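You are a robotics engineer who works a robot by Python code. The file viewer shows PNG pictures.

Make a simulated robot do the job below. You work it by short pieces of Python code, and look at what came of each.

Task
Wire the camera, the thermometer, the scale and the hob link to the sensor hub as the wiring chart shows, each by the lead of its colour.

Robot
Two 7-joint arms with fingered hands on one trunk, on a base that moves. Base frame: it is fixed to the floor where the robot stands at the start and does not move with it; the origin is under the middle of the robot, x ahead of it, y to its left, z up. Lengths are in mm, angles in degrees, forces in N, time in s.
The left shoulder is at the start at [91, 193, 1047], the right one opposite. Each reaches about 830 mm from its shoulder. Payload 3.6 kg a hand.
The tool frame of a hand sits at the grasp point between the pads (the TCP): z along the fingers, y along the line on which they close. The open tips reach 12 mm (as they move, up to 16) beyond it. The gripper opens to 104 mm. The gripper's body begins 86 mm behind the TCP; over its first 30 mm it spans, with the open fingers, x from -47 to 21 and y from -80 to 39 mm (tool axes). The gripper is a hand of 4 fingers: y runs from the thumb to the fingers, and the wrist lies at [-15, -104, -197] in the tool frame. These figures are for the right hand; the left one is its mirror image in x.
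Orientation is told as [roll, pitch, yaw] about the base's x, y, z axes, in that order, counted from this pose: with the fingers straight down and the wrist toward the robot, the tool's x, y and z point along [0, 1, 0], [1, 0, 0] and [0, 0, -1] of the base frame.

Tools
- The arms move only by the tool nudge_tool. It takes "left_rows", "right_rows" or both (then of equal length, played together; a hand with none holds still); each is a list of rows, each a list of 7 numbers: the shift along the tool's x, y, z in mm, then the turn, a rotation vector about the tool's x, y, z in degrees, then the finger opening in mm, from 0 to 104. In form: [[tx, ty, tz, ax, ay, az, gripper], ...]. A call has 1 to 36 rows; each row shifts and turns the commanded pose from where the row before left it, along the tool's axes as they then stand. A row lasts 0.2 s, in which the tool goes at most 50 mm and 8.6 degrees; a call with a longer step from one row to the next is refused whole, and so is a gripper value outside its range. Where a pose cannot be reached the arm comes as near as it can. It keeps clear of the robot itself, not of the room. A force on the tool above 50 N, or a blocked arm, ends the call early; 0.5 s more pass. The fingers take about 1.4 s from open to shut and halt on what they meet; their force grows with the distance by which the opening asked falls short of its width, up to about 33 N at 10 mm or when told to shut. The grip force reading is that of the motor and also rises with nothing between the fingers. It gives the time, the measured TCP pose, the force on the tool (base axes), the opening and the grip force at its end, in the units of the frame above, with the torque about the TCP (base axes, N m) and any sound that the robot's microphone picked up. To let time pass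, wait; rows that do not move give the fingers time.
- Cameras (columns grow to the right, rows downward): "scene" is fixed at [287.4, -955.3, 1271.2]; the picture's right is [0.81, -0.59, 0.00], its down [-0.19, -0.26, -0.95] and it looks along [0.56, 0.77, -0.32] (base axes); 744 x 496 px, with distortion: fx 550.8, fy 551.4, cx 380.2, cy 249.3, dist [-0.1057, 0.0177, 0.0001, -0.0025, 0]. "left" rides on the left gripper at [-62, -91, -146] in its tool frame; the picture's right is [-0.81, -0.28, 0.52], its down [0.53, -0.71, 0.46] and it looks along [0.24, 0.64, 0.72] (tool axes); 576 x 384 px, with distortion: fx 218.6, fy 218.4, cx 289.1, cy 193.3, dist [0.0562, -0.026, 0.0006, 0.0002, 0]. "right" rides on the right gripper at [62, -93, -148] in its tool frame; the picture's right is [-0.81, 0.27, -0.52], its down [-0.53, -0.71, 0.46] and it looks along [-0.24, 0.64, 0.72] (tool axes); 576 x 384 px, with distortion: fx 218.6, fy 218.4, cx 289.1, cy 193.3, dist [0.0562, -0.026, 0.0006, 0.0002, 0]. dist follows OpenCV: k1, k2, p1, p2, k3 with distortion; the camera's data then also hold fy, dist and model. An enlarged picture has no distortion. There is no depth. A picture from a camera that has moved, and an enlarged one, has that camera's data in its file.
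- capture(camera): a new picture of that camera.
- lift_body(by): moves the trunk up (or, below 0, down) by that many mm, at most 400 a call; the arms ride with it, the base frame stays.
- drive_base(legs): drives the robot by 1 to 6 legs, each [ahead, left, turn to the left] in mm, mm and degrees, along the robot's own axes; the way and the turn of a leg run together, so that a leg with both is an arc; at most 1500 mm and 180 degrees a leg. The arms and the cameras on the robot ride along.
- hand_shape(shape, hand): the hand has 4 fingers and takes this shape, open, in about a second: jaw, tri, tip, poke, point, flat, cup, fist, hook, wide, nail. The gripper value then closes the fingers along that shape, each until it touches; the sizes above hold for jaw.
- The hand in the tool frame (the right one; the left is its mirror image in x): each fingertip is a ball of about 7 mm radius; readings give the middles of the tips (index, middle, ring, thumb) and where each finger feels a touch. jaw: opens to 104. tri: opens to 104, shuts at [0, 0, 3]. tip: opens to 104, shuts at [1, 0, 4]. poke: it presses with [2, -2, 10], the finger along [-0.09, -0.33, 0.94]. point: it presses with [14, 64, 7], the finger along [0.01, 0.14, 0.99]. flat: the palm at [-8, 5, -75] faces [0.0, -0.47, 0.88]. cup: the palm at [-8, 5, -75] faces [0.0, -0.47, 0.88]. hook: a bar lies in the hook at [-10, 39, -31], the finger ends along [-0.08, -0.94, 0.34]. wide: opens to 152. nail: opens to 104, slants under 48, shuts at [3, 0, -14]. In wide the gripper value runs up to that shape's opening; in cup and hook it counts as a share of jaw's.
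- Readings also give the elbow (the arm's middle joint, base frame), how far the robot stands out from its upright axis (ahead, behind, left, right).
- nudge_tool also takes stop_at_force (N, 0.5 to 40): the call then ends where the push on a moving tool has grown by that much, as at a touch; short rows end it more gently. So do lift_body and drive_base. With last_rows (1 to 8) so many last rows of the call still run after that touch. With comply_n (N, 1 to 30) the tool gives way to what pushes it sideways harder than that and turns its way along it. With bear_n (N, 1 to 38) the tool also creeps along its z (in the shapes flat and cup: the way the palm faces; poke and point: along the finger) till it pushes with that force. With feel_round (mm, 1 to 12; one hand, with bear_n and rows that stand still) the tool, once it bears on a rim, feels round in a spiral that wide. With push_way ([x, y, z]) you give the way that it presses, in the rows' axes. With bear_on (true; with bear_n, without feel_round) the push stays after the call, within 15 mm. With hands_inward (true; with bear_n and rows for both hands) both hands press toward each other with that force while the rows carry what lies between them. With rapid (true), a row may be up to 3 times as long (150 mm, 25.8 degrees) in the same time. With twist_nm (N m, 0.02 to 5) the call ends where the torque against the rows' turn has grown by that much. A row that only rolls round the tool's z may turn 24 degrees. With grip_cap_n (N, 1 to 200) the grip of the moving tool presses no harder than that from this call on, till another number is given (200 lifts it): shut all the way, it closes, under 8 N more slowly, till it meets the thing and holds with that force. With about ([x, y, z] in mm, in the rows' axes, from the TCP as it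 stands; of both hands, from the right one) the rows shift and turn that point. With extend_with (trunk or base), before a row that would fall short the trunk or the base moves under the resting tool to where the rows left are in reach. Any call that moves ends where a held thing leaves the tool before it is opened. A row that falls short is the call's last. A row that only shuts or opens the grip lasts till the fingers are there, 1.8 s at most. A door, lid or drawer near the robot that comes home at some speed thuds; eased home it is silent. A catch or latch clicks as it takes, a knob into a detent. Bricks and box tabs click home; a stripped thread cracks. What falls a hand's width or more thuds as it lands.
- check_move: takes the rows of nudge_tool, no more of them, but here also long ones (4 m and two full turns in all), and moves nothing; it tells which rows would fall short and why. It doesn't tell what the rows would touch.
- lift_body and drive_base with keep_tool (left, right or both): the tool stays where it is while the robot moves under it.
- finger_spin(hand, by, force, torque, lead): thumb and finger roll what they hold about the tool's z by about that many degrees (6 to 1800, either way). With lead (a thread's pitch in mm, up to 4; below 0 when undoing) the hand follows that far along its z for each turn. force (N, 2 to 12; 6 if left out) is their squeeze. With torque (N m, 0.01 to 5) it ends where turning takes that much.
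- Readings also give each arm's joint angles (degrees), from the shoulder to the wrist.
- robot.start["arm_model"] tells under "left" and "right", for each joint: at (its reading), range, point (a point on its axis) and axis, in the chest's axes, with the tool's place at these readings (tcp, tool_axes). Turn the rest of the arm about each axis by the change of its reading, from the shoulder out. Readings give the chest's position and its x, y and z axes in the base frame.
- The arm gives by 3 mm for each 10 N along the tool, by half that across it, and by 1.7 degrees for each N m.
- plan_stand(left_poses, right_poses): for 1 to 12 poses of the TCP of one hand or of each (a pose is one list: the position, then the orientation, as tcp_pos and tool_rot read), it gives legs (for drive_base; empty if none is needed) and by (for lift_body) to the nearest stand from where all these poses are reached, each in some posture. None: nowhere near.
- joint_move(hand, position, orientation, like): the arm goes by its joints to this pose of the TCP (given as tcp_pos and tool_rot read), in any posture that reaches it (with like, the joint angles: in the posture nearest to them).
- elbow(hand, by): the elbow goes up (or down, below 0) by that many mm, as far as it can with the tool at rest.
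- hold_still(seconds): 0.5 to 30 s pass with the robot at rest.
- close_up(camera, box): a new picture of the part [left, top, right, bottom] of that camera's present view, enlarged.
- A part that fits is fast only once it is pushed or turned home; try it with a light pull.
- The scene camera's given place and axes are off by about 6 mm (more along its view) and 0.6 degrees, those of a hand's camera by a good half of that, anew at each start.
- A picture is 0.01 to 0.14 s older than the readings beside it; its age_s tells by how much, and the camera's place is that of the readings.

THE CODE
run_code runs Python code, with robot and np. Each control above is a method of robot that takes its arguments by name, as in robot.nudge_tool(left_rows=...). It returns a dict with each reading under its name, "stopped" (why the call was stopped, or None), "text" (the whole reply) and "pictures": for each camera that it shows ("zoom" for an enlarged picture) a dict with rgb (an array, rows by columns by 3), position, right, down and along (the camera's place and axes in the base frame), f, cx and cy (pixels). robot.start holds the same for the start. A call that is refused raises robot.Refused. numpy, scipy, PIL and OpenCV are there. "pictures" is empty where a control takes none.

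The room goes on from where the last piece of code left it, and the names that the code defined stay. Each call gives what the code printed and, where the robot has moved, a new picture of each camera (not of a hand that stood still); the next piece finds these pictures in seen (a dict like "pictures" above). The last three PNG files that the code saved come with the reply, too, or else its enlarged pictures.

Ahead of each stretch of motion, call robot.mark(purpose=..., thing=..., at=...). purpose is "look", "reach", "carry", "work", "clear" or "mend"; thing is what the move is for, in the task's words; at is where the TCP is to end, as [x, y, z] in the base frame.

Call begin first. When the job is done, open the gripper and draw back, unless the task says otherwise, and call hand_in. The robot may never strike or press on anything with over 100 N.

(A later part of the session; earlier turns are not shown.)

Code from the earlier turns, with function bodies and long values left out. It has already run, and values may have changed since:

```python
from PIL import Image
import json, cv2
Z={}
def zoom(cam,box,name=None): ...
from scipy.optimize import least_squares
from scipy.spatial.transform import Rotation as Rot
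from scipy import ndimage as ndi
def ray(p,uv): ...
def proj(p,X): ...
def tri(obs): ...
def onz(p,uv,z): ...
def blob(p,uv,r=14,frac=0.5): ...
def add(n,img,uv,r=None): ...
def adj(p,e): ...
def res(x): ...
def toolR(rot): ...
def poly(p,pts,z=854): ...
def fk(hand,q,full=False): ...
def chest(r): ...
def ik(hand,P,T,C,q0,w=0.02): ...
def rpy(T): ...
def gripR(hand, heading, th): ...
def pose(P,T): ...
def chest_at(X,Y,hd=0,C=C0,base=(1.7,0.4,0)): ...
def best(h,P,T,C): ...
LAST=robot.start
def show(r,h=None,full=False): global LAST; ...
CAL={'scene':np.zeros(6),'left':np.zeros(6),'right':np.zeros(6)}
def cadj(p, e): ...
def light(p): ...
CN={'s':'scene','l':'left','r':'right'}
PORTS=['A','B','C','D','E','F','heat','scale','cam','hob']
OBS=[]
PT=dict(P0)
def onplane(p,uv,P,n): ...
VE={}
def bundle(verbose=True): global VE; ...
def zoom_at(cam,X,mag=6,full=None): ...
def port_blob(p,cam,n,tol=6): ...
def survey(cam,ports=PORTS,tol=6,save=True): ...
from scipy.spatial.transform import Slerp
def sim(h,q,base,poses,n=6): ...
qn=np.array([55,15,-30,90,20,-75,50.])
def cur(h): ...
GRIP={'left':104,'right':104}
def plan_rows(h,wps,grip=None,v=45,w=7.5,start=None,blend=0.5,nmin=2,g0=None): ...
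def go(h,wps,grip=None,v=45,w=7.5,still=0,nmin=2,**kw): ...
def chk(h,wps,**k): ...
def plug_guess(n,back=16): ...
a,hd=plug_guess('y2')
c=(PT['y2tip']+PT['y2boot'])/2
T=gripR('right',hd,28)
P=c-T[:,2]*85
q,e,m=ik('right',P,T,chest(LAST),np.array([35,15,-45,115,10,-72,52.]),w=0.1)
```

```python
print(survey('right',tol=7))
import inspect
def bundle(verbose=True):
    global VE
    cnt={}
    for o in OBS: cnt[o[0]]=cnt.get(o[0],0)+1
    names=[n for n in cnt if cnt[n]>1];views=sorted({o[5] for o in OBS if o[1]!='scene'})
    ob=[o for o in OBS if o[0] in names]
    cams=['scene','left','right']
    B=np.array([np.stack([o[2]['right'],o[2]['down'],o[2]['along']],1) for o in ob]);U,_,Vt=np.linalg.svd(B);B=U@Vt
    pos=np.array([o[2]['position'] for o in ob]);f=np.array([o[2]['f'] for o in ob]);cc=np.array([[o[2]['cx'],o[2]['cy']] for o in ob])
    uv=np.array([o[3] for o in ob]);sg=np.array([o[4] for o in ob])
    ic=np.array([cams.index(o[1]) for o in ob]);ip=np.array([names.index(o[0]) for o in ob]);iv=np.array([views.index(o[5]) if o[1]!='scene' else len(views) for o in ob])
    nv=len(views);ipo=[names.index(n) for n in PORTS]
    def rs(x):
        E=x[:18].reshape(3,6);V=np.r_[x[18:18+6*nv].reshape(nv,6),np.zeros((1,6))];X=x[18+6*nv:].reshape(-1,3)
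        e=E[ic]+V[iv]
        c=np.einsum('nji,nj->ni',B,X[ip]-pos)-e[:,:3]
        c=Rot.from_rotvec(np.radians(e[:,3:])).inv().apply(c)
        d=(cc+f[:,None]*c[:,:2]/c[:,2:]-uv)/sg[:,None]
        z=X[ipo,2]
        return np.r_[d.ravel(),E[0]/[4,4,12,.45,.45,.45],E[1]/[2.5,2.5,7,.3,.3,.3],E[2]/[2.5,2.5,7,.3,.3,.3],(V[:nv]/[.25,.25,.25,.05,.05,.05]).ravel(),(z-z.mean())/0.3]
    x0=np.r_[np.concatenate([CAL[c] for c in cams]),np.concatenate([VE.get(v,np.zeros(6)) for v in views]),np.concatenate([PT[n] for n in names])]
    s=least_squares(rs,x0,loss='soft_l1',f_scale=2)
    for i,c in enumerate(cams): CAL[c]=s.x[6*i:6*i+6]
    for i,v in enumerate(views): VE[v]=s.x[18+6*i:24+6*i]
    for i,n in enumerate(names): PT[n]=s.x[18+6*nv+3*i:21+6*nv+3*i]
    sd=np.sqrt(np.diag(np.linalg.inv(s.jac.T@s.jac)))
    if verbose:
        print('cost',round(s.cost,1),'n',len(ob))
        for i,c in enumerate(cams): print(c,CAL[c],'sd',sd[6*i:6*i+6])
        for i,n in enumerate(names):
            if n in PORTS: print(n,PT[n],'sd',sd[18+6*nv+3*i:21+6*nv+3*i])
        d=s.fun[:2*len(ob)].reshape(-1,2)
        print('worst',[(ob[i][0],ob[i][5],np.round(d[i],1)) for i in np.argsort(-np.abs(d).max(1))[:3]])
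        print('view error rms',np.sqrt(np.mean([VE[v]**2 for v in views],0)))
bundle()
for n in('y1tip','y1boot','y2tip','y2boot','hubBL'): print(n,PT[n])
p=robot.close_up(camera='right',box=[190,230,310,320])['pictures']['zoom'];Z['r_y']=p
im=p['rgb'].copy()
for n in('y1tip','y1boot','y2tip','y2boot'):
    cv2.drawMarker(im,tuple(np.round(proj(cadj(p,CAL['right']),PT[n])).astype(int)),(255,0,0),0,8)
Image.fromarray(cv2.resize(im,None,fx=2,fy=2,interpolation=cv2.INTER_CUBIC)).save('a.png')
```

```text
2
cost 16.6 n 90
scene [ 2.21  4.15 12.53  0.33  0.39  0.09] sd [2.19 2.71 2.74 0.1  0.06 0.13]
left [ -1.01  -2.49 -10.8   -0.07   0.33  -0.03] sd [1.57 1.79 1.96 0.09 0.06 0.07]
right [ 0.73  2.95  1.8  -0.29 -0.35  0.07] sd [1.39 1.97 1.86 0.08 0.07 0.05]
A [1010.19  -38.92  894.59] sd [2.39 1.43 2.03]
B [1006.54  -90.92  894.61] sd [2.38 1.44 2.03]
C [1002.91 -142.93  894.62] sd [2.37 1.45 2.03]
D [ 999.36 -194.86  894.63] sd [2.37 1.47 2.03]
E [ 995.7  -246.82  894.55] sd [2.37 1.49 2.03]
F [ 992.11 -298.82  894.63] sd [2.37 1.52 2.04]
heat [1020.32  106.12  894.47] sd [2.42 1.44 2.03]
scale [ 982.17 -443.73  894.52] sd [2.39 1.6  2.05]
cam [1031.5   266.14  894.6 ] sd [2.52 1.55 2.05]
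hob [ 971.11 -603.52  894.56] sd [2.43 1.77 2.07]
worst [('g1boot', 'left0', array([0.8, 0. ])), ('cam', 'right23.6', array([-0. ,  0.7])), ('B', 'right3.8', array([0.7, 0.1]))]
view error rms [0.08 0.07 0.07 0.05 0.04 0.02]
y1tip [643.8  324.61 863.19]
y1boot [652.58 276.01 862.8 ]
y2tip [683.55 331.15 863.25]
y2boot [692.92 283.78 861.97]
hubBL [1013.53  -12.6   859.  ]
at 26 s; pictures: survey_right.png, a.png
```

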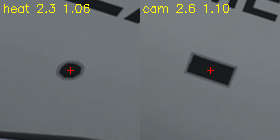

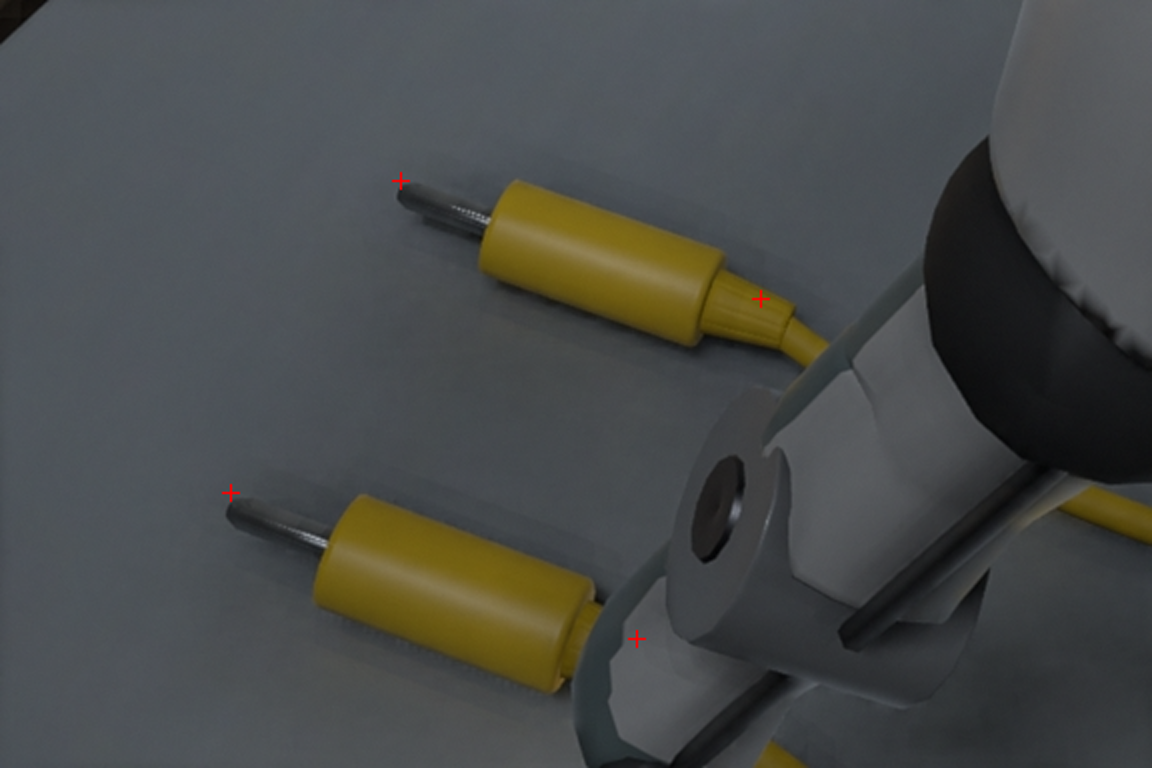

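```python
from scipy.spatial import ConvexHull
def score(rgb,col):
    a=rgb.astype(float);R,G,B=a[...,0],a[...,1],a[...,2]
    s={'y':(R+G)/2-B,'r':R-(G+B)/2,'g':G-(R+B)/2,'b':B-(R+G)/2}[col]
    return ndi.gaussian_filter(s/(a.max(2)+12),0.6)
def body_pts(col,d):
    # plug frame: x along the axis to the tip, y across (wide way), z thin way; origin mid body
    if col in'yr':
        L,D=d[:2];f=0.9;an=np.linspace(0,2*np.pi,48,endpoint=False);o=[]
        for s in(1,-1):
            for t in np.radians([0,45,90]):
                rr=D/2-f+f*np.cos(t);o.append(np.stack([np.full(48,s*(L/2-f+f*np.sin(t))),rr*np.cos(an),rr*np.sin(an)],1))
        return np.concatenate(o)
    L,W,H=d[:3];f=1.6;o=[]
    dirs=np.array([[np.cos(a)*np.cos(b),np.sin(a)*np.cos(b),np.sin(b)] for a in np.radians([0,30,60,90]) for b in np.radians([0,30,60,90])])
    for s in np.array([[i,j,k] for i in(1,-1) for j in(1,-1) for k in(1,-1)]): o.append(s*(np.array([L,W,H])/2-f+f*dirs))
    return np.concatenate(o)
def plugR(hd,pitch=0,roll=0): return Rot.from_euler('ZYX',[hd,-pitch,roll],degrees=True).as_matrix()
def edges(q,S,W,rad):
    uv=proj(q,W);h=ConvexHull(uv).vertices;out=[];H,Wd=S.shape;acc=0
    for i,j in zip(h,np.roll(h,-1)):
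        d=uv[j]-uv[i];l=np.linalg.norm(d)
        if l<1e-6: continue
        n=np.array([d[1],-d[0]])/l
        while acc<l:
            t=acc/l;acc+=3;c=uv[i]+d*t
            if not(rad+4<c[0]<Wd-rad-4 and rad+4<c[1]<H-rad-4): continue
            k=np.arange(-rad-3,rad+3.01,0.5);pr=ndi.map_coordinates(S,[c[1]+k*n[1],c[0]+k*n[0]],order=1)
            ins=np.percentile(pr,90);ou=np.percentile(pr,10)
            if ins<0.25 or ou>0.17 or ins-ou<0.2: continue
            m=(ins+ou)/2;x=np.where((pr[:-1]>m)&(pr[1:]<=m))[0]
            if len(x)!=1: continue
            x=x[0];e=k[x]+0.5*(pr[x]-m)/(pr[x]-pr[x+1])
            if abs(e)<=rad: out.append((i,j,t,n,c+n*e))
        acc-=l
    return out
def fitplug(col,views,x0,d0,prior=None,fitd=False,rads=(3,2,1.2,0.8,0.6)):
    # views: list of (adjusted picture); x = centre(3), heading, pitch, roll
    x=np.r_[x0,d0].astype(float);Ss=[score(q['rgb'],col) for q in views];xs=x.copy()
    def world(x): return x[:3]+body_pts(col,x[6:])@plugR(*x[3:6]).T
    for rad in rads:
        W=world(x);Es=[];scs=[]
        for q,S in zip(views,Ss):
            sc=q['f']/((x[:3]-q['position'])@q['along']);e=edges(q,S,W,max(int(rad*sc),2));scs.append(sc)
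            Es.append([np.array(a) for a in zip(*e)] if e else None)
        def f(x):
            W=world(x);r=[]
            for q,E,sc in zip(views,Es,scs):
                if E is None: continue
                uv=proj(q,W);c=uv[E[0]]*(1-E[2][:,None])+uv[E[1]]*E[2][:,None]
                e=((c-E[4])*E[3]).sum(1)/sc;s=rad*0.25
                r.append(np.sign(e)*np.sqrt(np.log1p((e/s)**2))*s/0.25*0.5)
            r.append((x[6:]-xs[6:])/(2 if fitd else 0.005));r.append((x[:6]-xs[:6])/[15,15,15,20,20,0.01 if col in'yr' else 20])
            if prior: r.append(np.array(prior(x)))
            return np.concatenate(r)
        s=least_squares(f,x,diff_step=None,x_scale=1.0,max_nfev=30);x=s.x
    fitplug.n=[0 if E is None else len(E[0]) for E in Es];fitplug.E=Es
    fitplug.sd=np.sqrt(np.diag(np.linalg.inv(s.jac.T@s.jac)))[:6]
    return x
PIN={'y':(13.5,3.5,3.5),'r':(13.5,3.5,3.5),'b':(12,12,4.5),'g':(12,12,8)}
def overlay(col,views,x,name='a.png',half=32,extra=(),size=520):
    tiles=[];R=plugR(*x[3:6]);L=x[6];pl,pw,ph=PIN[col]
    for q in views:
        sc=q['f']/((x[:3]-q['position'])@q['along']);c=proj(q,x[:3]+R[:,0]*6);k=size/(2*half*sc)
        M=np.array([[k,0,size/2-k*c[0]],[0,k,size/2-k*c[1]]]);im=cv2.warpAffine(q['rgb'],M,(size,size),flags=cv2.INTER_CUBIC)
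        im=(255*(im/255.)**0.7).astype(np.uint8)
        tf=lambda X:np.round((np.atleast_2d(proj(q,X))*k+M[:,2])*8).astype(np.int32)
        cv2.polylines(im,[cv2.convexHull(tf(x[:3]+body_pts(col,x[6:])@R.T))],True,(255,255,255),1,cv2.LINE_AA,3)
        if col in'yr': ring=np.array([[0,np.cos(a)*pw/2,np.sin(a)*pw/2] for a in np.linspace(0,6.283,16)]);pp=np.r_[ring+[L/2,0,0],ring+[L/2+pl-1.5,0,0],[[L/2+pl,0,0]]]
        else: pp=np.array([[L/2+a,b*pw/2,c_*ph/2] for a in(0,pl) for b in(1,-1) for c_ in(1,-1)])
        cv2.polylines(im,[cv2.convexHull(tf(x[:3]+pp@R.T))],True,(0,255,255),1,cv2.LINE_AA,3)
        for X in extra: cv2.drawMarker(im,tuple(int(v) for v in tf(X)[0]//8),(255,0,255),0,10)
        tiles.append(im)
    Image.fromarray(np.concatenate(tiles,1)).save(name)
def A(name): return cadj(Z[name],CAL[CN[name[0]]])
V=[A('r_y'),A('s_yellow'),A('l_yellow')]
xy2=fitplug('y',V,[688,305,862,101,0,0],[28,13],fitd=True,rads=(4,3,2,1.2,0.8,0.6));print(xy2,fitplug.n,fitplug.sd);overlay('y',V,xy2)
xy1=fitplug('y',V,[648,298,862,101,0,0],[28,13],fitd=True,rads=(4,3,2,1.2,0.8,0.6));print(xy1,fitplug.n,fitplug.sd);overlay('y',V,xy1,'b.png')
```

```text
[686.42 302.47 864.66  98.83  -0.96   0.    28.45  11.88] [98, 50, 36] [0.1  0.16 0.19 0.61 0.98 0.01]
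[646.87 295.49 864.81  99.46  -0.32  -0.    29.    11.81] [125, 46, 31] [0.07 0.11 0.18 0.45 1.03 0.01]
at 26 s; pictures: a.png, b.png
```

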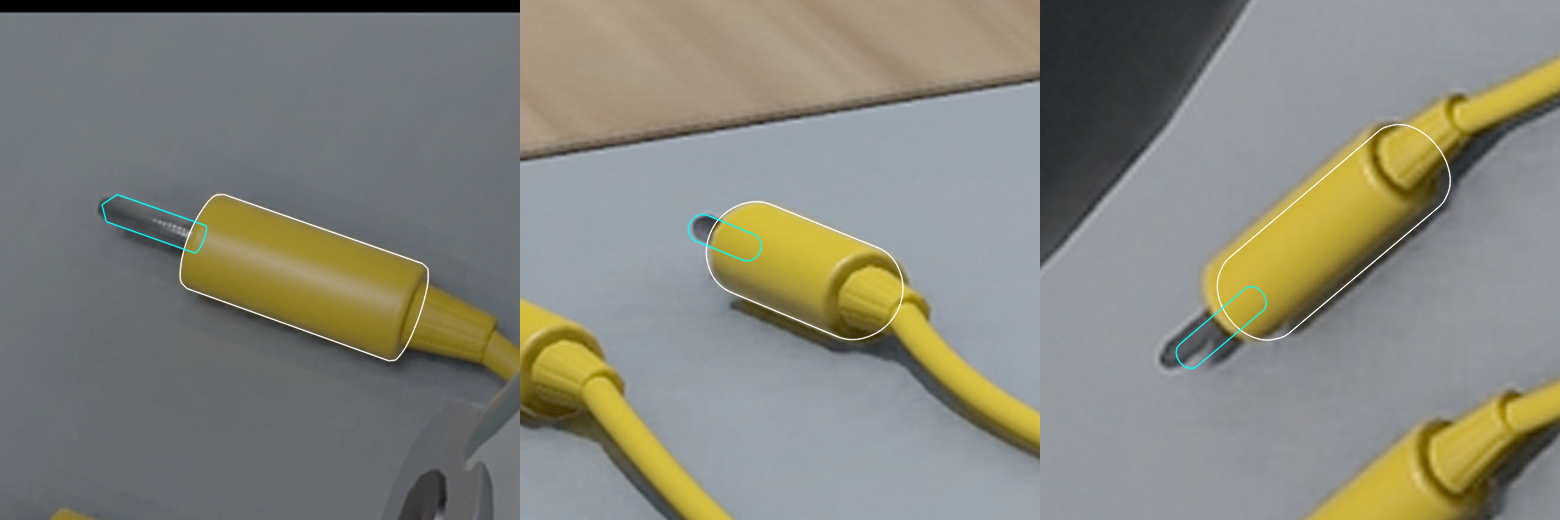

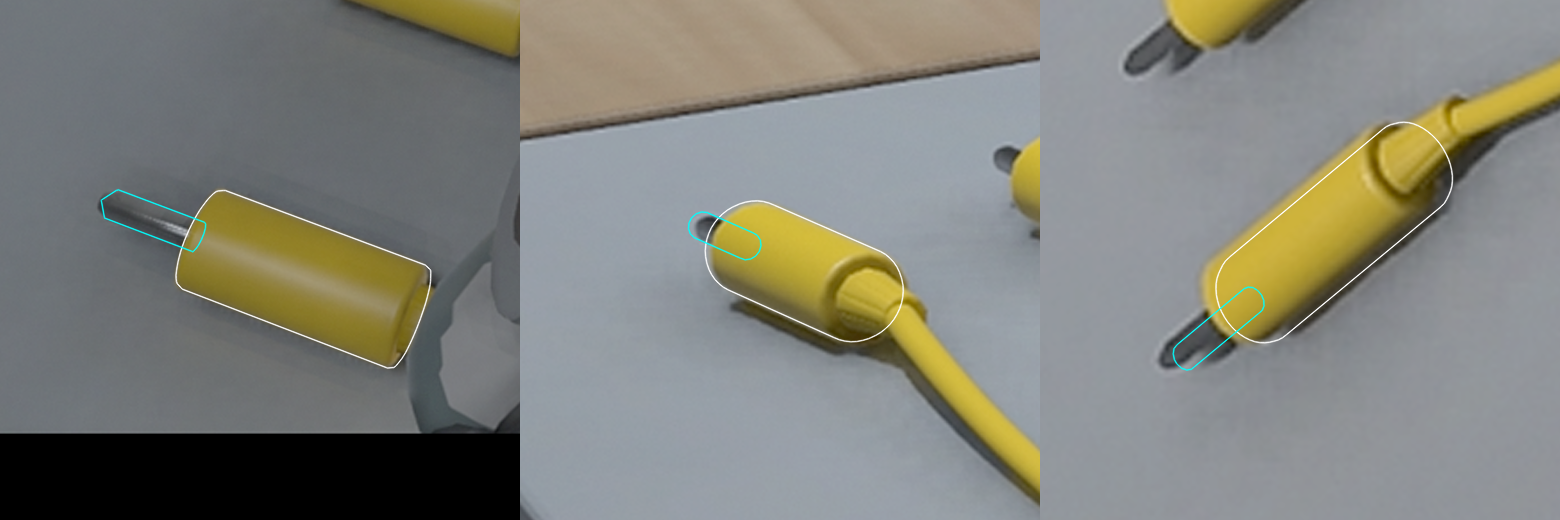

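```python
DIM={'y':[28.5,11.9],'r':[28.5,11.9]}
def add_plug_obs(name,col,x,items,sig=1.0):
    for p,cam,vid in items:
        q=cadj(p,CAL[cam]);d=(x[:3]-q['position']);d/=np.linalg.norm(d)
        xx=fitplug(col,[q],x[:6],x[6:],prior=lambda y:[(y[:3]-x[:3])@d/0.05]+list((y[3:6]-x[3:6])/0.3),rads=(3,2,1.2,0.8))
        OBS.append((name,cam,light(p),proj(q,xx[:3]),sig,vid))
    PT[name]=x[:3].copy()
OBS[:]=[o for o in OBS if not o[0].startswith(('y1','y2'))]
for nm,x in(('y2c',xy2),('y1c',xy1)):
    add_plug_obs(nm,'y',x,[(Z['r_y'],'right','right23.6'),(Z['s_yellow'],'scene','scene0'),(Z['l_yellow'],'left','left0')])
bundle();print(PT['y2c'],PT['y1c'])
ZT=PT['y2c'][2]-6
BALL=np.array([0.3,0,3.5])
T=gripR('right',99,28);c=PT['y2c'].copy();c[2]=ZT+7+7
P=c-T@BALL
robot.mark(purpose='reach',thing='yellow lead',at=[float(v) for v in P-[0,0,7]])
r=go('right',[(P,T)],grip=26,v=13,still=1)
```

```text
cost 18.5 n 88
scene [ 2.43  1.36 10.31  0.21  0.38  0.22] sd [2.18 2.06 2.12 0.07 0.06 0.1 ]
left [ -0.39  -2.07 -11.11  -0.02   0.32  -0.08] sd [1.47 1.75 1.63 0.09 0.06 0.06]
right [ 1.09  3.11  1.42 -0.3  -0.33  0.05] sd [1.21 1.92 1.69 0.08 0.07 0.05]
A [1009.8   -39.48  894.99] sd [2.24 1.31 1.78]
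B [1006.18  -91.47  895.02] sd [2.24 1.33 1.78]
C [1002.58 -143.47  895.02] sd [2.25 1.35 1.78]
D [ 999.06 -195.39  895.04] sd [2.25 1.37 1.78]
E [ 995.44 -247.35  894.96] sd [2.27 1.4  1.79]
F [ 991.89 -299.37  895.04] sd [2.27 1.42 1.79]
heat [1019.83  105.48  894.86] sd [2.23 1.29 1.79]
scale [ 982.1  -444.33  894.88] sd [2.31 1.5  1.81]
cam [1030.92  265.35  895.  ] sd [2.25 1.31 1.78]
hob [ 971.16 -604.3   894.9 ] sd [2.37 1.63 1.83]
worst [('heat', 'left0', array([-0.1, -1. ])), ('g1boot', 'left0', array([ 1. , -0.3])), ('cam', 'right23.6', array([0. , 0.8]))]
view error rms [0.09 0.08 0.09 0.05 0.04 0.03]
[685.83 301.54 865.95] [646.45 294.6  866.1 ]
t 28.3 stopped None base [347.0, 198.0, -0.7]
right tcp [685.1, 301.0, 876.3] rot [28.2, 0.1, 9.1] F [0.2, -0.1, 0.0] T [-0.01, -0.04, -0.01] w 25.6 gf 0.0
  q [27.0, 12.2, -49.6, 124.4, 3.2, -74.2, 55.2] elbow [442.5, -37.5, 932.2] tips [[0.6, 18.8, 3.3], [-8.6, -4.4, -47.4], [-24.5, -7.3, -56.2], [-0.3, -20.1, 4.0]]
  | right joints allow a turn about the tool's z of: [40.0, -70.0]
at 28 s; pictures: scene, right
```

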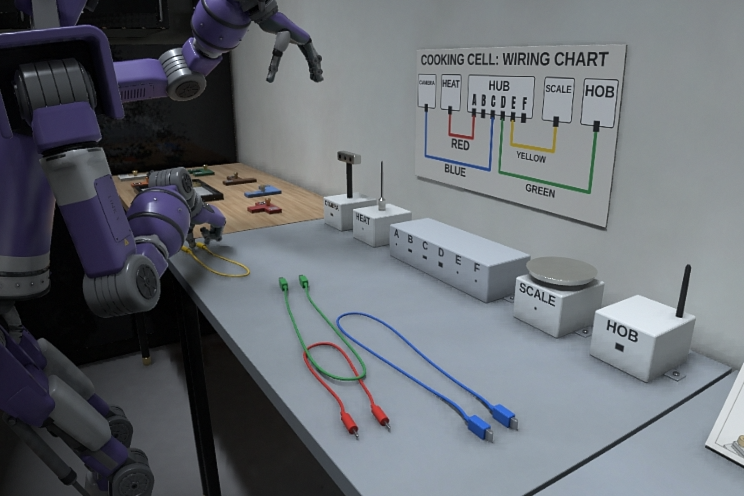

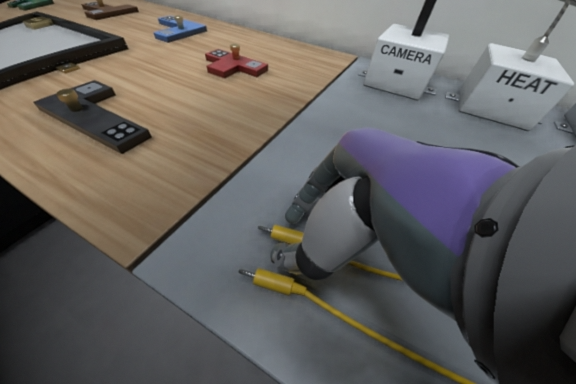

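```python
survey('right',save=False)
def tips(h):
    P,T=cur(h);return P+np.array(LAST[h+'_fingertips'])@T.T
def vid(cam): return cam+'%.1f'%LAST['time']
pr=zoom_at('right',PT['y2c'],5);pr1=zoom_at('right',PT['y1c'],5);ps=zoom_at('scene',PT['y2c'],6)
add_plug_obs('y2c','y',np.r_[PT['y2c'],99,0,0,DIM['y']],[(pr,'right',vid('right'))])
add_plug_obs('y1c','y',np.r_[PT['y1c'],99.3,0,0,DIM['y']],[(pr1,'right',vid('right'))])
bundle();print(PT['y2c'],PT['y1c'],tips('right')[[0,3]])
overlay('y',[cadj(pr,CAL['right']),cadj(ps,CAL['scene'])],np.r_[PT['y2c'],99,0,0,DIM['y']],extra=tips('right')[[0,3]],half=40,size=640)
```

```text
cost 27.8 n 92
scene [ 2.32  2.09 11.68  0.19  0.33  0.24] sd [2.14 2.   2.03 0.07 0.06 0.09]
left [  0.    -1.04 -10.23  -0.06   0.32  -0.09] sd [1.43 1.67 1.6  0.09 0.06 0.06]
right [ 0.14  3.04  2.23 -0.34 -0.38  0.02] sd [1.17 1.85 1.66 0.07 0.06 0.05]
A [1009.03  -38.71  893.68] sd [2.17 1.26 1.73]
B [1005.44  -90.67  893.71] sd [2.17 1.28 1.73]
C [1001.86 -142.63  893.72] sd [2.18 1.31 1.73]
D [ 998.37 -194.53  893.74] sd [2.18 1.33 1.74]
E [ 994.78 -246.46  893.66] sd [2.19 1.36 1.74]
F [ 991.26 -298.44  893.74] sd [2.2  1.39 1.75]
heat [1018.97  106.17  893.58] sd [2.17 1.23 1.74]
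scale [ 981.54 -443.32  893.59] sd [2.24 1.47 1.77]
cam [1029.98  266.01  893.65] sd [2.19 1.22 1.72]
hob [ 970.68 -603.21  893.62] sd [2.3  1.6  1.78]
worst [('heat', 'left0', array([-0.1, -1. ])), ('g1boot', 'left0', array([ 0.9, -0.4])), ('g2boot', 'left0', array([ 0.3, -0.8]))]
view error rms [0.13 0.3  0.13 0.06 0.03 0.02]
[684.96 301.69 864.97] [645.67 294.9  865.08] [[703.33 306.03 873.64]
 [664.99 299.43 872.67]]
at 28 s; pictures: a.png
```

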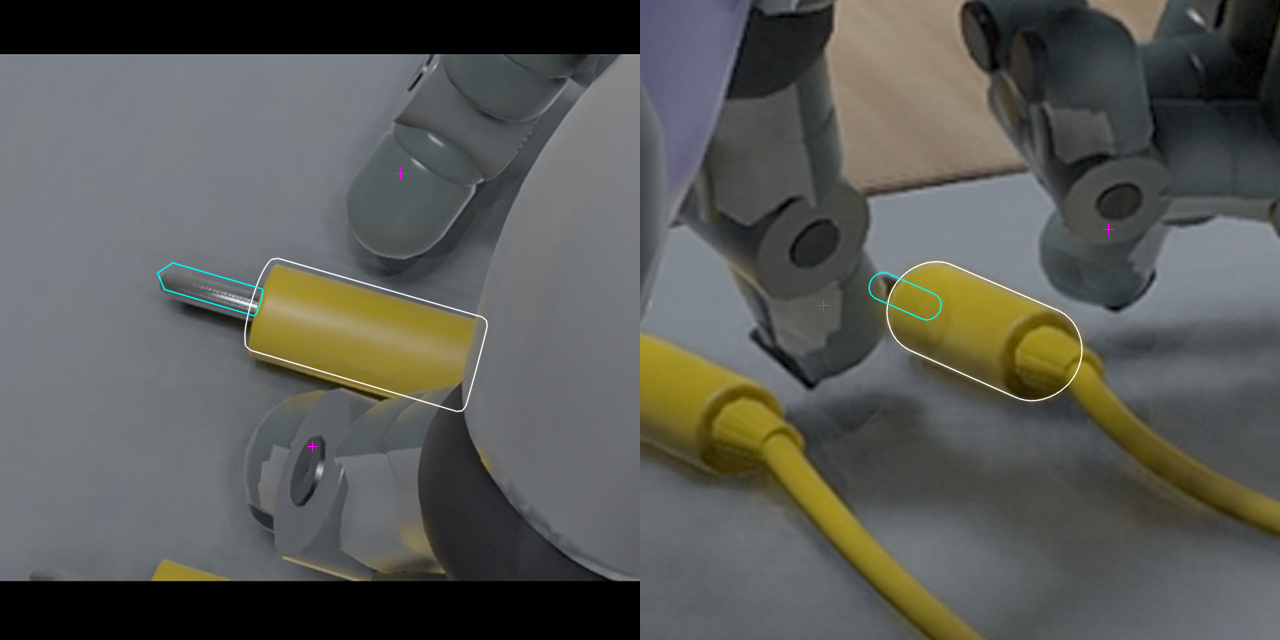

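```python
def rows_world(h,d,n,grip=None):
    P,T=cur(h);g=GRIP[h] if grip is None else grip
    return [[float(v) for v in T.T@np.array(d,float)/n]+[0,0,0,g]]*n
r=show(robot.nudge_tool(right_rows=rows_world('right',[0.8,0,-10],7),stop_at_force=2),'right')
print(tips('right')[[0,3]])
ps=zoom_at('scene',PT['y2c'],6);pr=zoom_at('right',PT['y2c'],5)
overlay('y',[cadj(pr,CAL['right']),cadj(ps,CAL['scene'])],np.r_[PT['y2c'],99,0,0,DIM['y']],extra=tips('right')[[0,3]],half=40,size=640)
```

```text
t 29.8 stopped stopped in row 5 (right hand): the force on the tool changed by as much as was asked; the commanded pose now lies on the row's line, as far along as the tool got base [347.0, 198.0, -0.7]
right tcp [687.5, 299.5, 872.4] rot [28.2, 0.1, 9.1] F [-1.0, -0.2, 0.6] T [-0.05, -0.01, 0.03] w 26.1 gf 0.0
  q [27.0, 12.3, -49.4, 123.8, 3.4, -73.6, 55.0] elbow [441.1, -37.2, 933.5] tips [[-0.1, 20.3, 3.3], [-8.6, -4.4, -47.4], [-25.6, -7.4, -54.6], [0.7, -20.7, 2.8]]
  | right joints allow a turn about the tool's z of: [40.0, -70.0]
  | stopped in row 5 (right hand): the force on the tool changed by as much as was asked; the commanded pose now lies on the row's line, as far along as the tool got
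[[707.31 304.16 869.41]
 [666.75 298.14 870.3 ]]
at 30 s; pictures: scene, a.png
```

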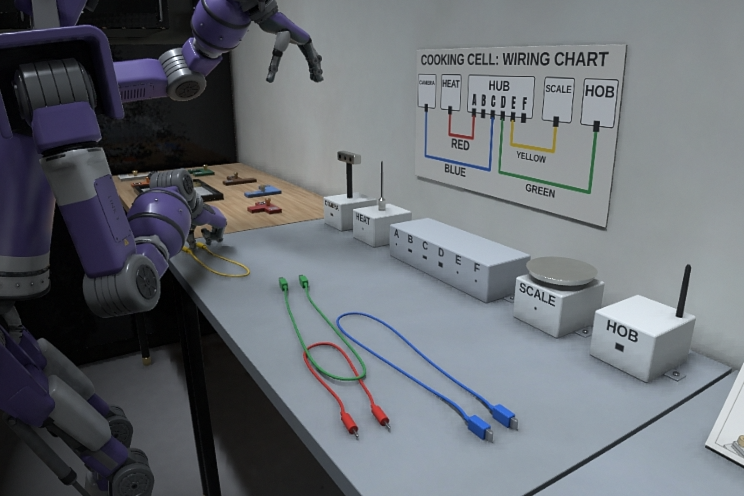

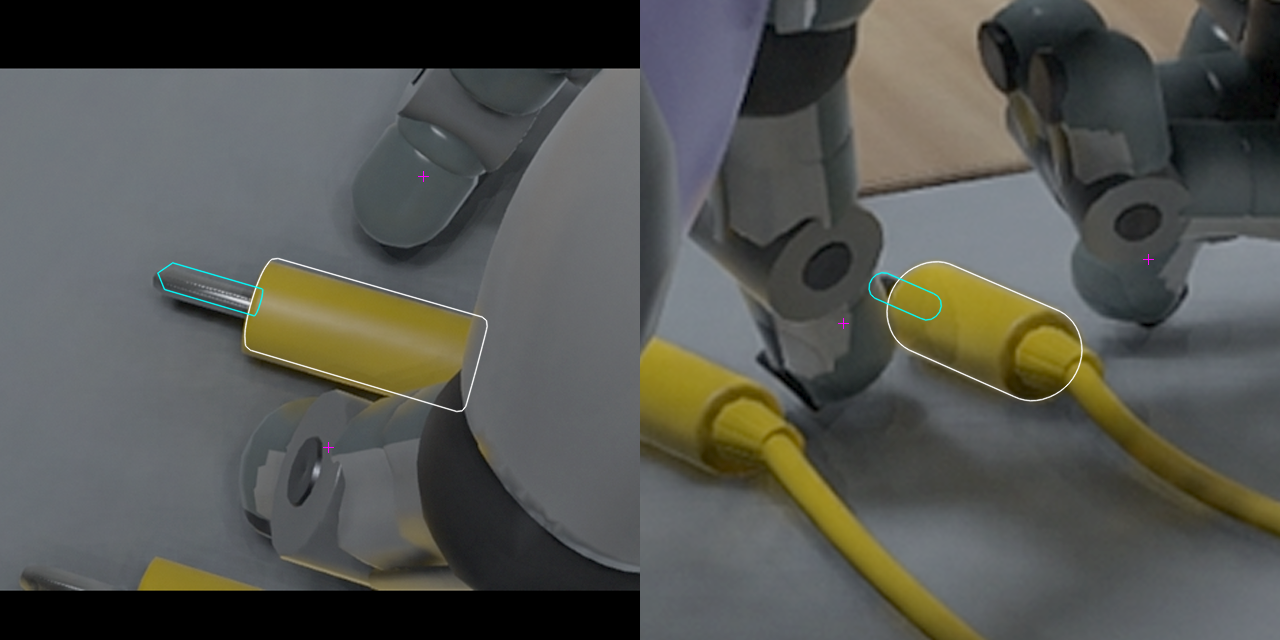

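```python
GRIP['right']=0
r=show(robot.nudge_tool(right_rows=[[0,0,0,0,0,0,0]]),'right')
def look_hand(h,mag=4):
    P,T=cur(h);s=1 if h=='right' else -1
    return zoom_at(h,P+T@np.array([8*s,0,8]),mag)
pr=look_hand('right');ps=zoom_at('scene',PT['y2c'],6)
overlay('y',[cadj(pr,CAL['right']),cadj(ps,CAL['scene'])],np.r_[PT['y2c'],99,0,0,DIM['y']],extra=tips('right')[[0,3]],half=40,size=640)
```

```text
t 31.5 stopped None base [347.0, 198.0, -0.7]
right tcp [688.2, 298.8, 876.5] rot [28.4, -0.1, 9.0] F [-0.9, 0.5, 7.2] T [0.0, -0.01, 0.01] w 7.1 gf 17.5
  q [27.1, 12.3, -49.3, 124.2, 3.5, -73.7, 55.0] elbow [441.1, -37.2, 933.5] tips [[2.9, 6.7, 1.6], [-9.2, -2.6, -52.9], [-24.6, -6.7, -60.0], [3.3, -3.8, 0.3]]
  | left_mean force: [0.06, 0.02, -0.33]
  | right_mean force: [-0.42, -0.48, 2.22]
  | right_touch: [[-0.7, 6.2, 8.4], -, -, [-1.2, -2.9, 7.3]]
  | right joints allow a turn about the tool's z of: [40.0, -70.0]
at 31 s; pictures: scene, right, a.png
```

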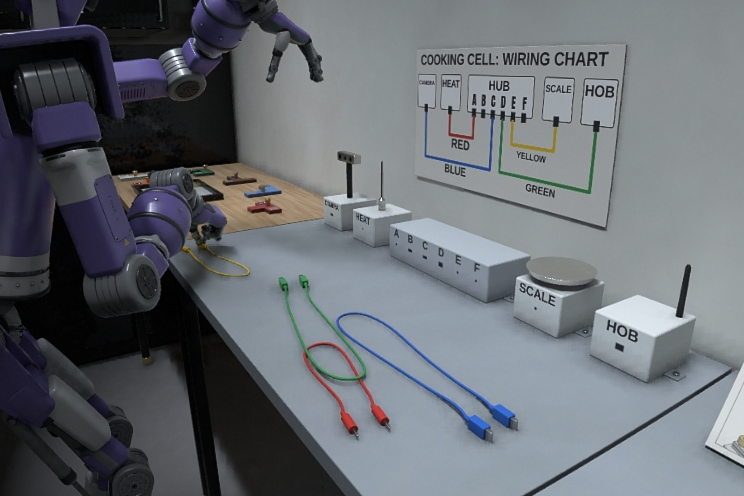

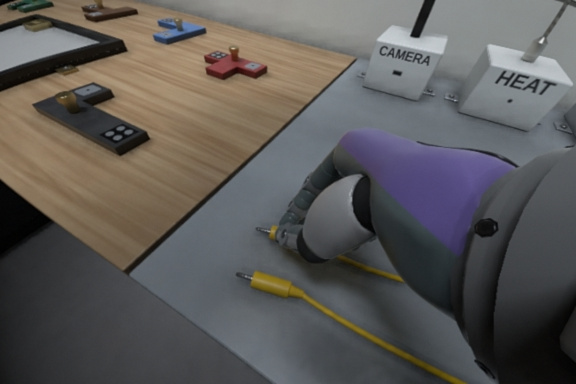

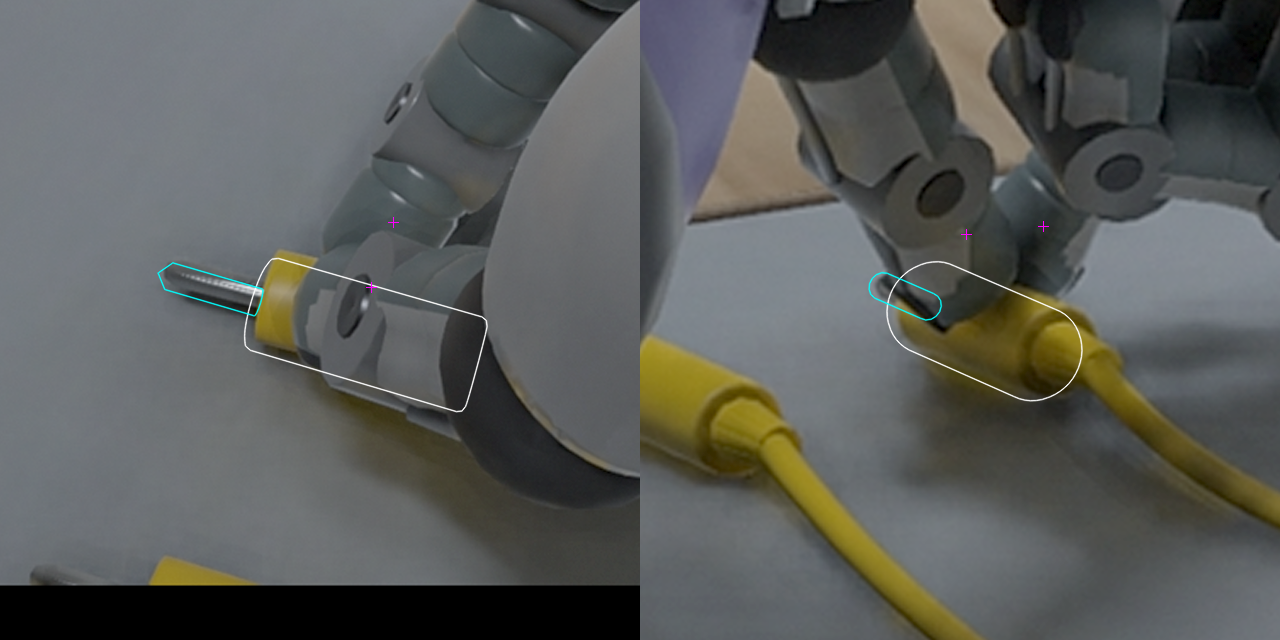

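```python
robot.mark(purpose='mend',thing='yellow lead',at=[686,298,900])
T=gripR('right',99,0)
P0_,T0_=cur('right')
rows=[[0,0,0,0,0,0,22]]
GRIP['right']=22
rows+=plan_rows('right',[(P0_+[0,0,14],T0_),([686.5,296,900],T)],grip=22,v=12,w=7)
r=show(robot.nudge_tool(right_rows=rows),'right')
r=show(robot.hand_shape(shape='nail',hand='right'),'right');GRIP['right']=104
pr=zoom_at('right',PT['y2c'],3);ps=zoom_at('scene',PT['y2c']+[0,0,25],6)
```

```text
t 34.8 stopped None base [347.0, 198.0, -0.7]
right tcp [684.6, 297.1, 897.4] rot [-0.2, -0.2, 8.8] F [0.5, -0.3, -0.6] T [0.0, -0.02, -0.02] w 21.9 gf 0.1
  q [41.6, 1.1, -64.4, 119.6, -12.4, -106.0, 51.4] elbow [514.6, 26.8, 947.6] tips [[-0.4, 18.4, 4.0], [-8.2, -4.3, -46.6], [-25.1, -6.5, -55.1], [-0.5, -20.9, 2.7]]
  | right joints allow a turn about the tool's z of: [30.0, -260.0]
t 35.7 stopped None base [347.0, 198.0, -0.7]
right tcp [684.5, 296.9, 897.1] rot [-0.1, -0.1, 8.8] F [0.3, 0.3, 0.0] T [0.01, -0.02, -0.03] w 90.8 gf 0.1
  q [41.5, 1.1, -64.3, 119.6, -12.3, -105.9, 51.4] elbow [512.9, 26.0, 949.4] tips [[-0.4, 58.0, 1.2], [-8.2, -4.3, -46.6], [-25.1, -6.5, -55.1], [1.6, -59.2, 1.9]]
at 37 s; pictures: scene, right, 118_zoom.png, 120_zoom.png
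```

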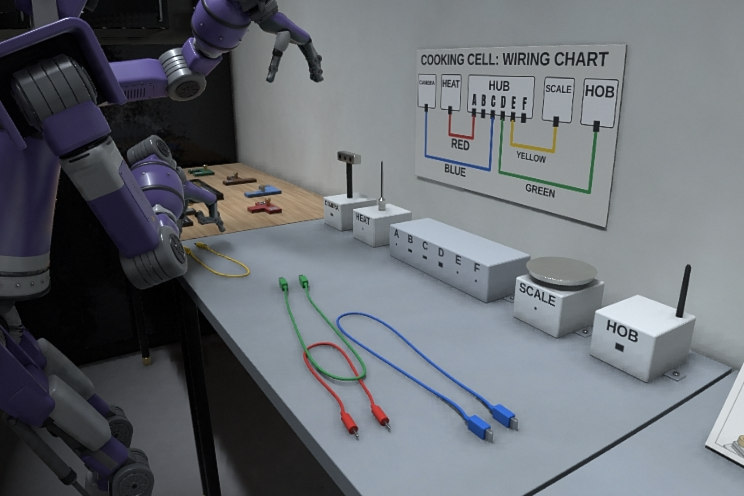

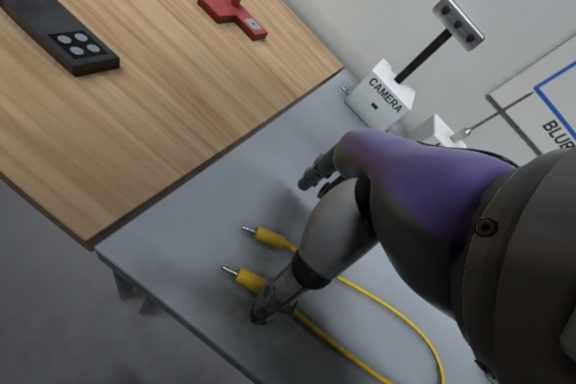

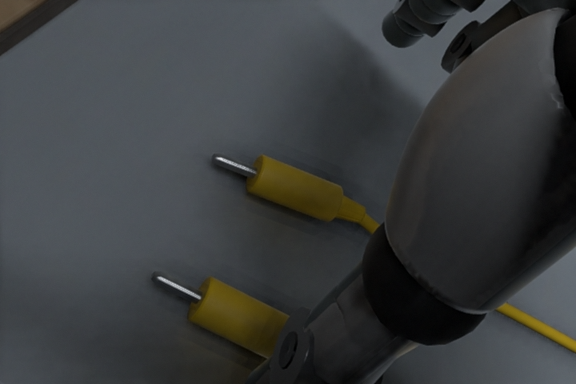

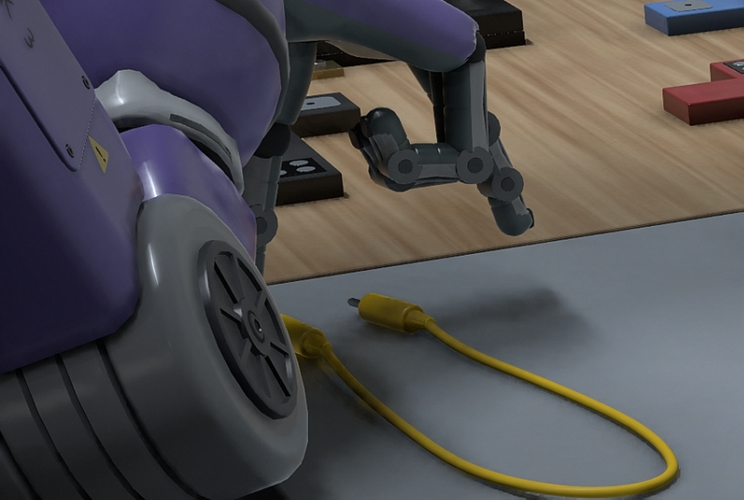

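```python
survey('right',save=False)
pr=zoom_at('right',PT['y2c'],6);pr1=zoom_at('right',PT['y1c'],6)
add_plug_obs('y1c','y',np.r_[PT['y1c'],99.3,0,0,DIM['y']],[(pr1,'right',vid('right'))])
bundle()
ZT=PT['y1c'][2]-6;print('table',ZT)
def on_table(h): return lambda x:[(x[2]-(ZT+h))/0.2,x[4]/0.5]
V=[cadj(pr,CAL['right']),cadj(ps,CAL['scene'])]
x=fitplug('y',V,np.r_[PT['y2c'],99,0,0],DIM['y'],prior=on_table(6));print(x,fitplug.n);overlay('y',V,x)
xp=x.copy()
T=gripR('right',x[3],0);a=plugR(x[3])[:,0]
P=x[:3]-a*(2.5+3);P[2]=ZT+22
robot.mark(purpose='reach',thing='yellow lead',at=[float(P[0]),float(P[1]),float(ZT)])
r=go('right',[(P,T)],grip=24,v=4,still=2)
print(P,tips('right')[[0,3]])
pr=zoom_at('right',x[:3],4);ps=zoom_at('scene',x[:3]+[0,0,15],6)
overlay('y',[cadj(pr,CAL['right']),cadj(ps,CAL['scene'])],x,'b.png',extra=tips('right')[[0,3]],half=50,size=700)
```

```text
cost 31.4 n 94
scene [ 1.51  0.64 12.01  0.22  0.37  0.2 ] sd [2.   1.31 1.83 0.06 0.05 0.08]
left [ -0.91  -1.74 -11.25  -0.03   0.32  -0.09] sd [1.18 1.6  1.42 0.08 0.06 0.06]
right [ 0.28  2.23  1.01 -0.31 -0.34  0.04] sd [1.05 1.63 1.4  0.07 0.05 0.04]
A [1008.91  -38.76  895.91] sd [2.11 1.05 1.03]
B [1005.3   -90.67  895.94] sd [2.11 1.06 1.03]
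C [1001.72 -142.59  895.95] sd [2.11 1.08 1.03]
D [ 998.21 -194.44  895.97] sd [2.12 1.09 1.04]
E [ 994.61 -246.32  895.89] sd [2.13 1.11 1.04]
F [ 991.06 -298.26  895.97] sd [2.14 1.12 1.05]
heat [1018.85  105.91  895.83] sd [2.11 1.03 1.03]
scale [ 981.28 -443.01  895.84] sd [2.17 1.18 1.07]
cam [1029.92  265.55  895.9 ] sd [2.13 1.04 1.02]
hob [ 970.37 -602.74  895.87] sd [2.23 1.27 1.09]
worst [('heat', 'left0', array([-0. , -1.1])), ('g1boot', 'left0', array([ 0.9, -0.3])), ('y1c', 'right28.3', array([-0. , -0.8]))]
view error rms [0.13 0.4  0.14 0.06 0.03 0.03]
table 860.9121348867696
[687.29 301.6  866.82 108.09   0.09   0.    28.5   11.9 ] [106, 43]
t 42.4 stopped None base [347.0, 198.0, -0.7]
right tcp [690.0, 295.0, 883.4] rot [-0.3, -0.2, 18.0] F [-0.2, -0.2, 0.6] T [0.0, 0.01, -0.01] w 26.1 gf 2.8
  q [42.9, 5.4, -64.3, 119.5, -5.5, -98.8, 46.6] elbow [520.0, 0.4, 951.6] tips [[2.2, 17.9, -13.7], [-8.2, -4.3, -46.6], [-25.1, -6.5, -55.1], [2.3, -20.7, -15.4]]
  | left_mean force: [-0.22, -0.07, -0.36]
  | right_mean force: [-0.01, -0.13, -0.04]
  | right joints allow a turn about the tool's z of: [40.0, -240.0]
[689.   296.37 882.91] [[706.28 302.68 897.15]
 [669.53 290.85 898.72]]
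at 42 s; pictures: scene, right, a.png, b.png
```

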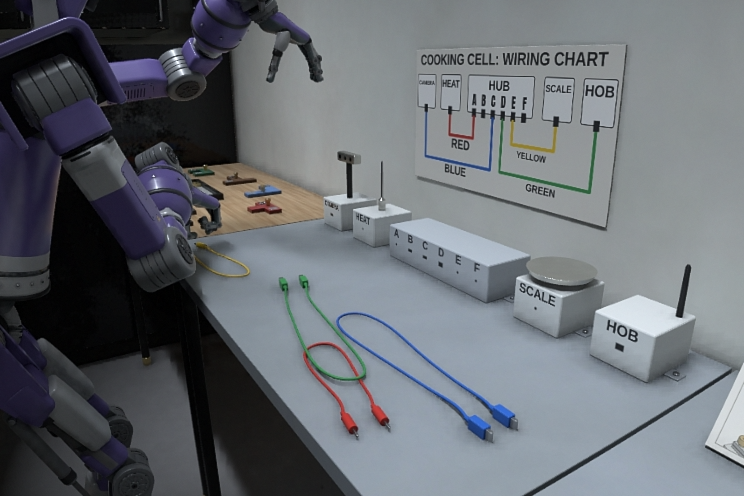

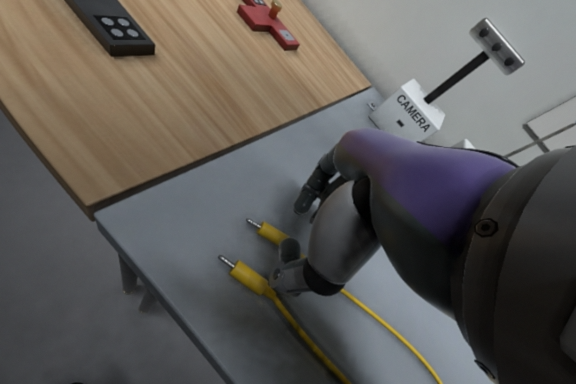

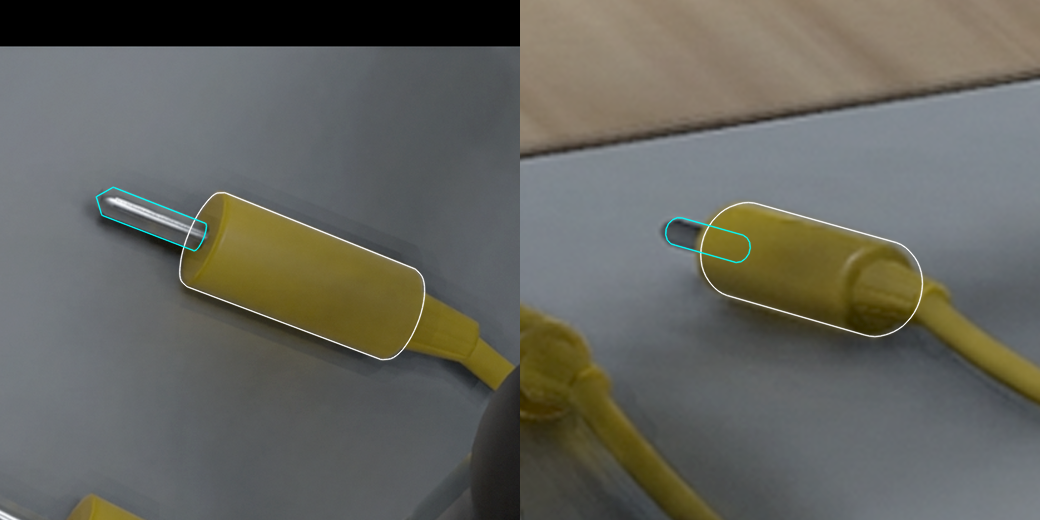

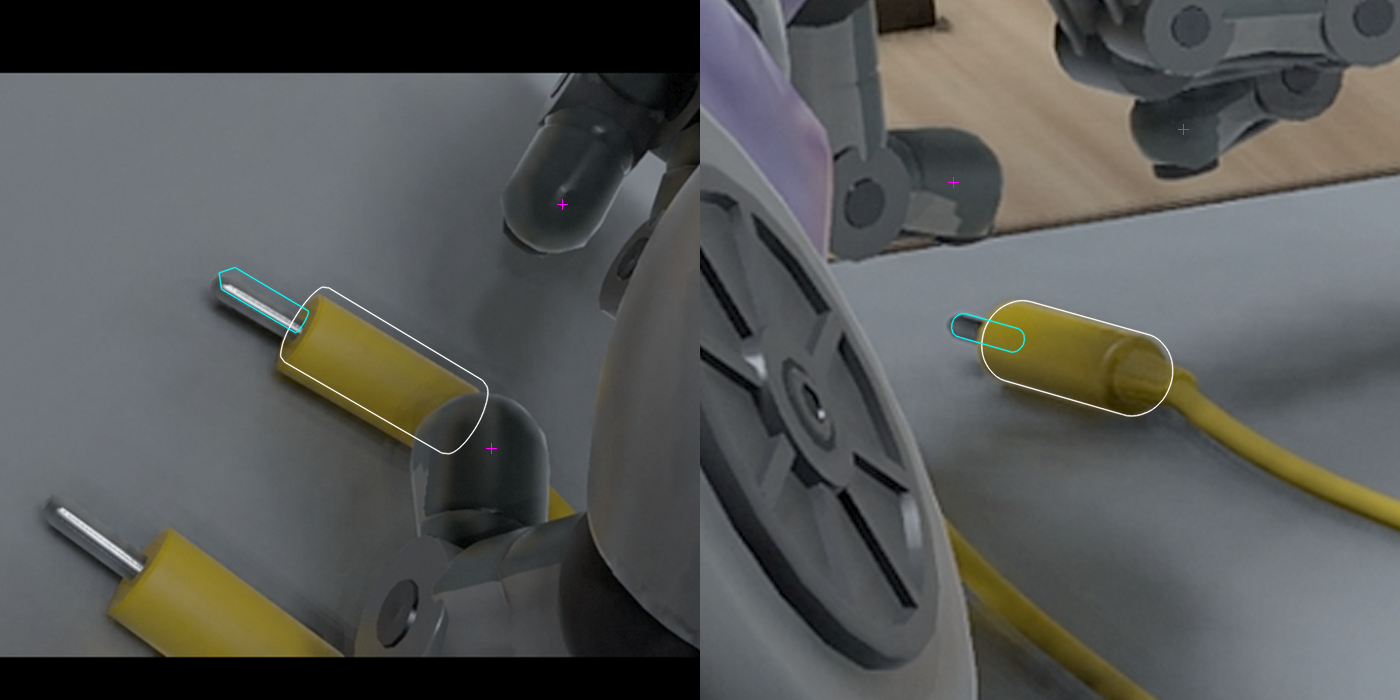

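```python
def ov2px(q,x,pt,half,size,tile):
    R=plugR(*x[3:6]);sc=q['f']/((x[:3]-q['position'])@q['along']);c=proj(q,x[:3]+R[:,0]*6);k=size/(2*half*sc)
    return (np.array([pt[0]-tile*size,pt[1]])-size/2)/k+c
q=cadj(ps,CAL['scene']);P,T=cur('right')
for nm,pt,xx in[('thumb joint',(863,203),-5),('joint bottom',(863,259),-5),('thumb tip',(1002,185),2),('thumb nail',(985,240),2),('index nail',(1165,177),2),('index tip',(1130,115),2),('index DIP',(1300,88),-4),('DIP bottom',(1305,120),-4),('ring DIP',(1190,25),-31),('ring DIP bottom',(1190,70),-31)]:
    X=onplane(q,ov2px(q,xp,pt,50,700,1),P+T[:,0]*xx,T[:,0]);print(nm,T.T@(X-P))
print('y1',T.T@(PT['y1c']-P),'y2',T.T@(xp[:3]-P))
qh=cadj(pr,CAL['right'])
x2=fitplug('y',[qh],xp[:6],DIM['y'],prior=on_table(6));print(x2,T.T@(x2[:3]-P))
```

```text
thumb joint [ -5.   -40.41 -18.66]
joint bottom [ -5.   -41.49 -10.87]
thumb tip [  2.   -13.16 -13.23]
thumb nail [  2.   -16.95  -6.12]
index nail [ 2.   13.82 -7.67]
index tip [  2.     9.15 -18.04]
index DIP [ -4.    33.93 -17.04]
DIP bottom [ -4.    34.2  -12.17]
ring DIP [-31.    -3.31 -39.5 ]
ring DIP bottom [-31.    -4.12 -33.21]
y1 [ 13.48 -41.8   16.27] y2 [ 7.2  -0.6  16.54]
[685.57 301.21 866.91 107.95  -0.     0.    28.5   11.9 ] [ 7.36 -2.35 16.44]
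at 42 s; pictures: none, as the robot has not moved
```

```python
def tool_rows(d,n,g): return [[d[0]/n,d[1]/n,d[2]/n,0,0,0,g]]*n
rows=tool_rows([1.5,4.5,14],2,24)+tool_rows([0,0.5,8],2,24)+tool_rows([0,8,1.5],2,24)+tool_rows([0,5,2.5],2,24)
r=show(robot.nudge_tool(right_rows=rows,stop_at_force=6),'right')
r=show(robot.nudge_tool(right_rows=[[0,0,0,0,0,0,24]]*3,bear_n=3),'right')
P,T=cur('right')
pr=zoom_at('right',P+T@[6,0,-12],4);ps=zoom_at('scene',P+T@[6,0,-12],6)
```

```text
t 44.5 stopped None base [347.0, 198.0, -0.7]
right tcp [705.7, 303.7, 856.7] rot [-0.3, -0.1, 18.0] F [0.1, 0.3, -0.2] T [0.01, -0.01, -0.02] w 24.1 gf 0.0
  q [42.7, 5.0, -64.1, 113.1, -5.7, -92.7, 46.9] elbow [520.0, 0.9, 948.6] tips [[1.9, 19.5, -13.6], [-9.8, -3.4, -47.1], [-25.1, -6.5, -55.1], [2.2, -20.5, -14.8]]
  | right joints allow a turn about the tool's z of: [50.0, -240.0]
t 45.4 stopped None base [347.0, 198.0, -0.7]
right tcp [706.9, 303.6, 854.3] rot [-0.3, -0.1, 18.0] F [-0.7, -0.3, 0.0] T [0.0, 0.01, 0.0] w 24.1 gf 0.0
  q [42.4, 5.2, -64.2, 112.8, -5.9, -92.1, 47.0] elbow [515.3, 5.5, 950.9] tips [[1.9, 19.5, -13.6], [-9.8, -3.4, -47.1], [-25.1, -6.5, -55.1], [2.2, -20.5, -14.8]]
  | left_mean force: [0.0, 0.12, -0.2]
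  | right_mean force: [-0.03, -0.19, 0.26]
  | right joints allow a turn about the tool's z of: [50.0, -230.0]
at 45 s; pictures: scene, right, 144_zoom.png, 146_zoom.png
```

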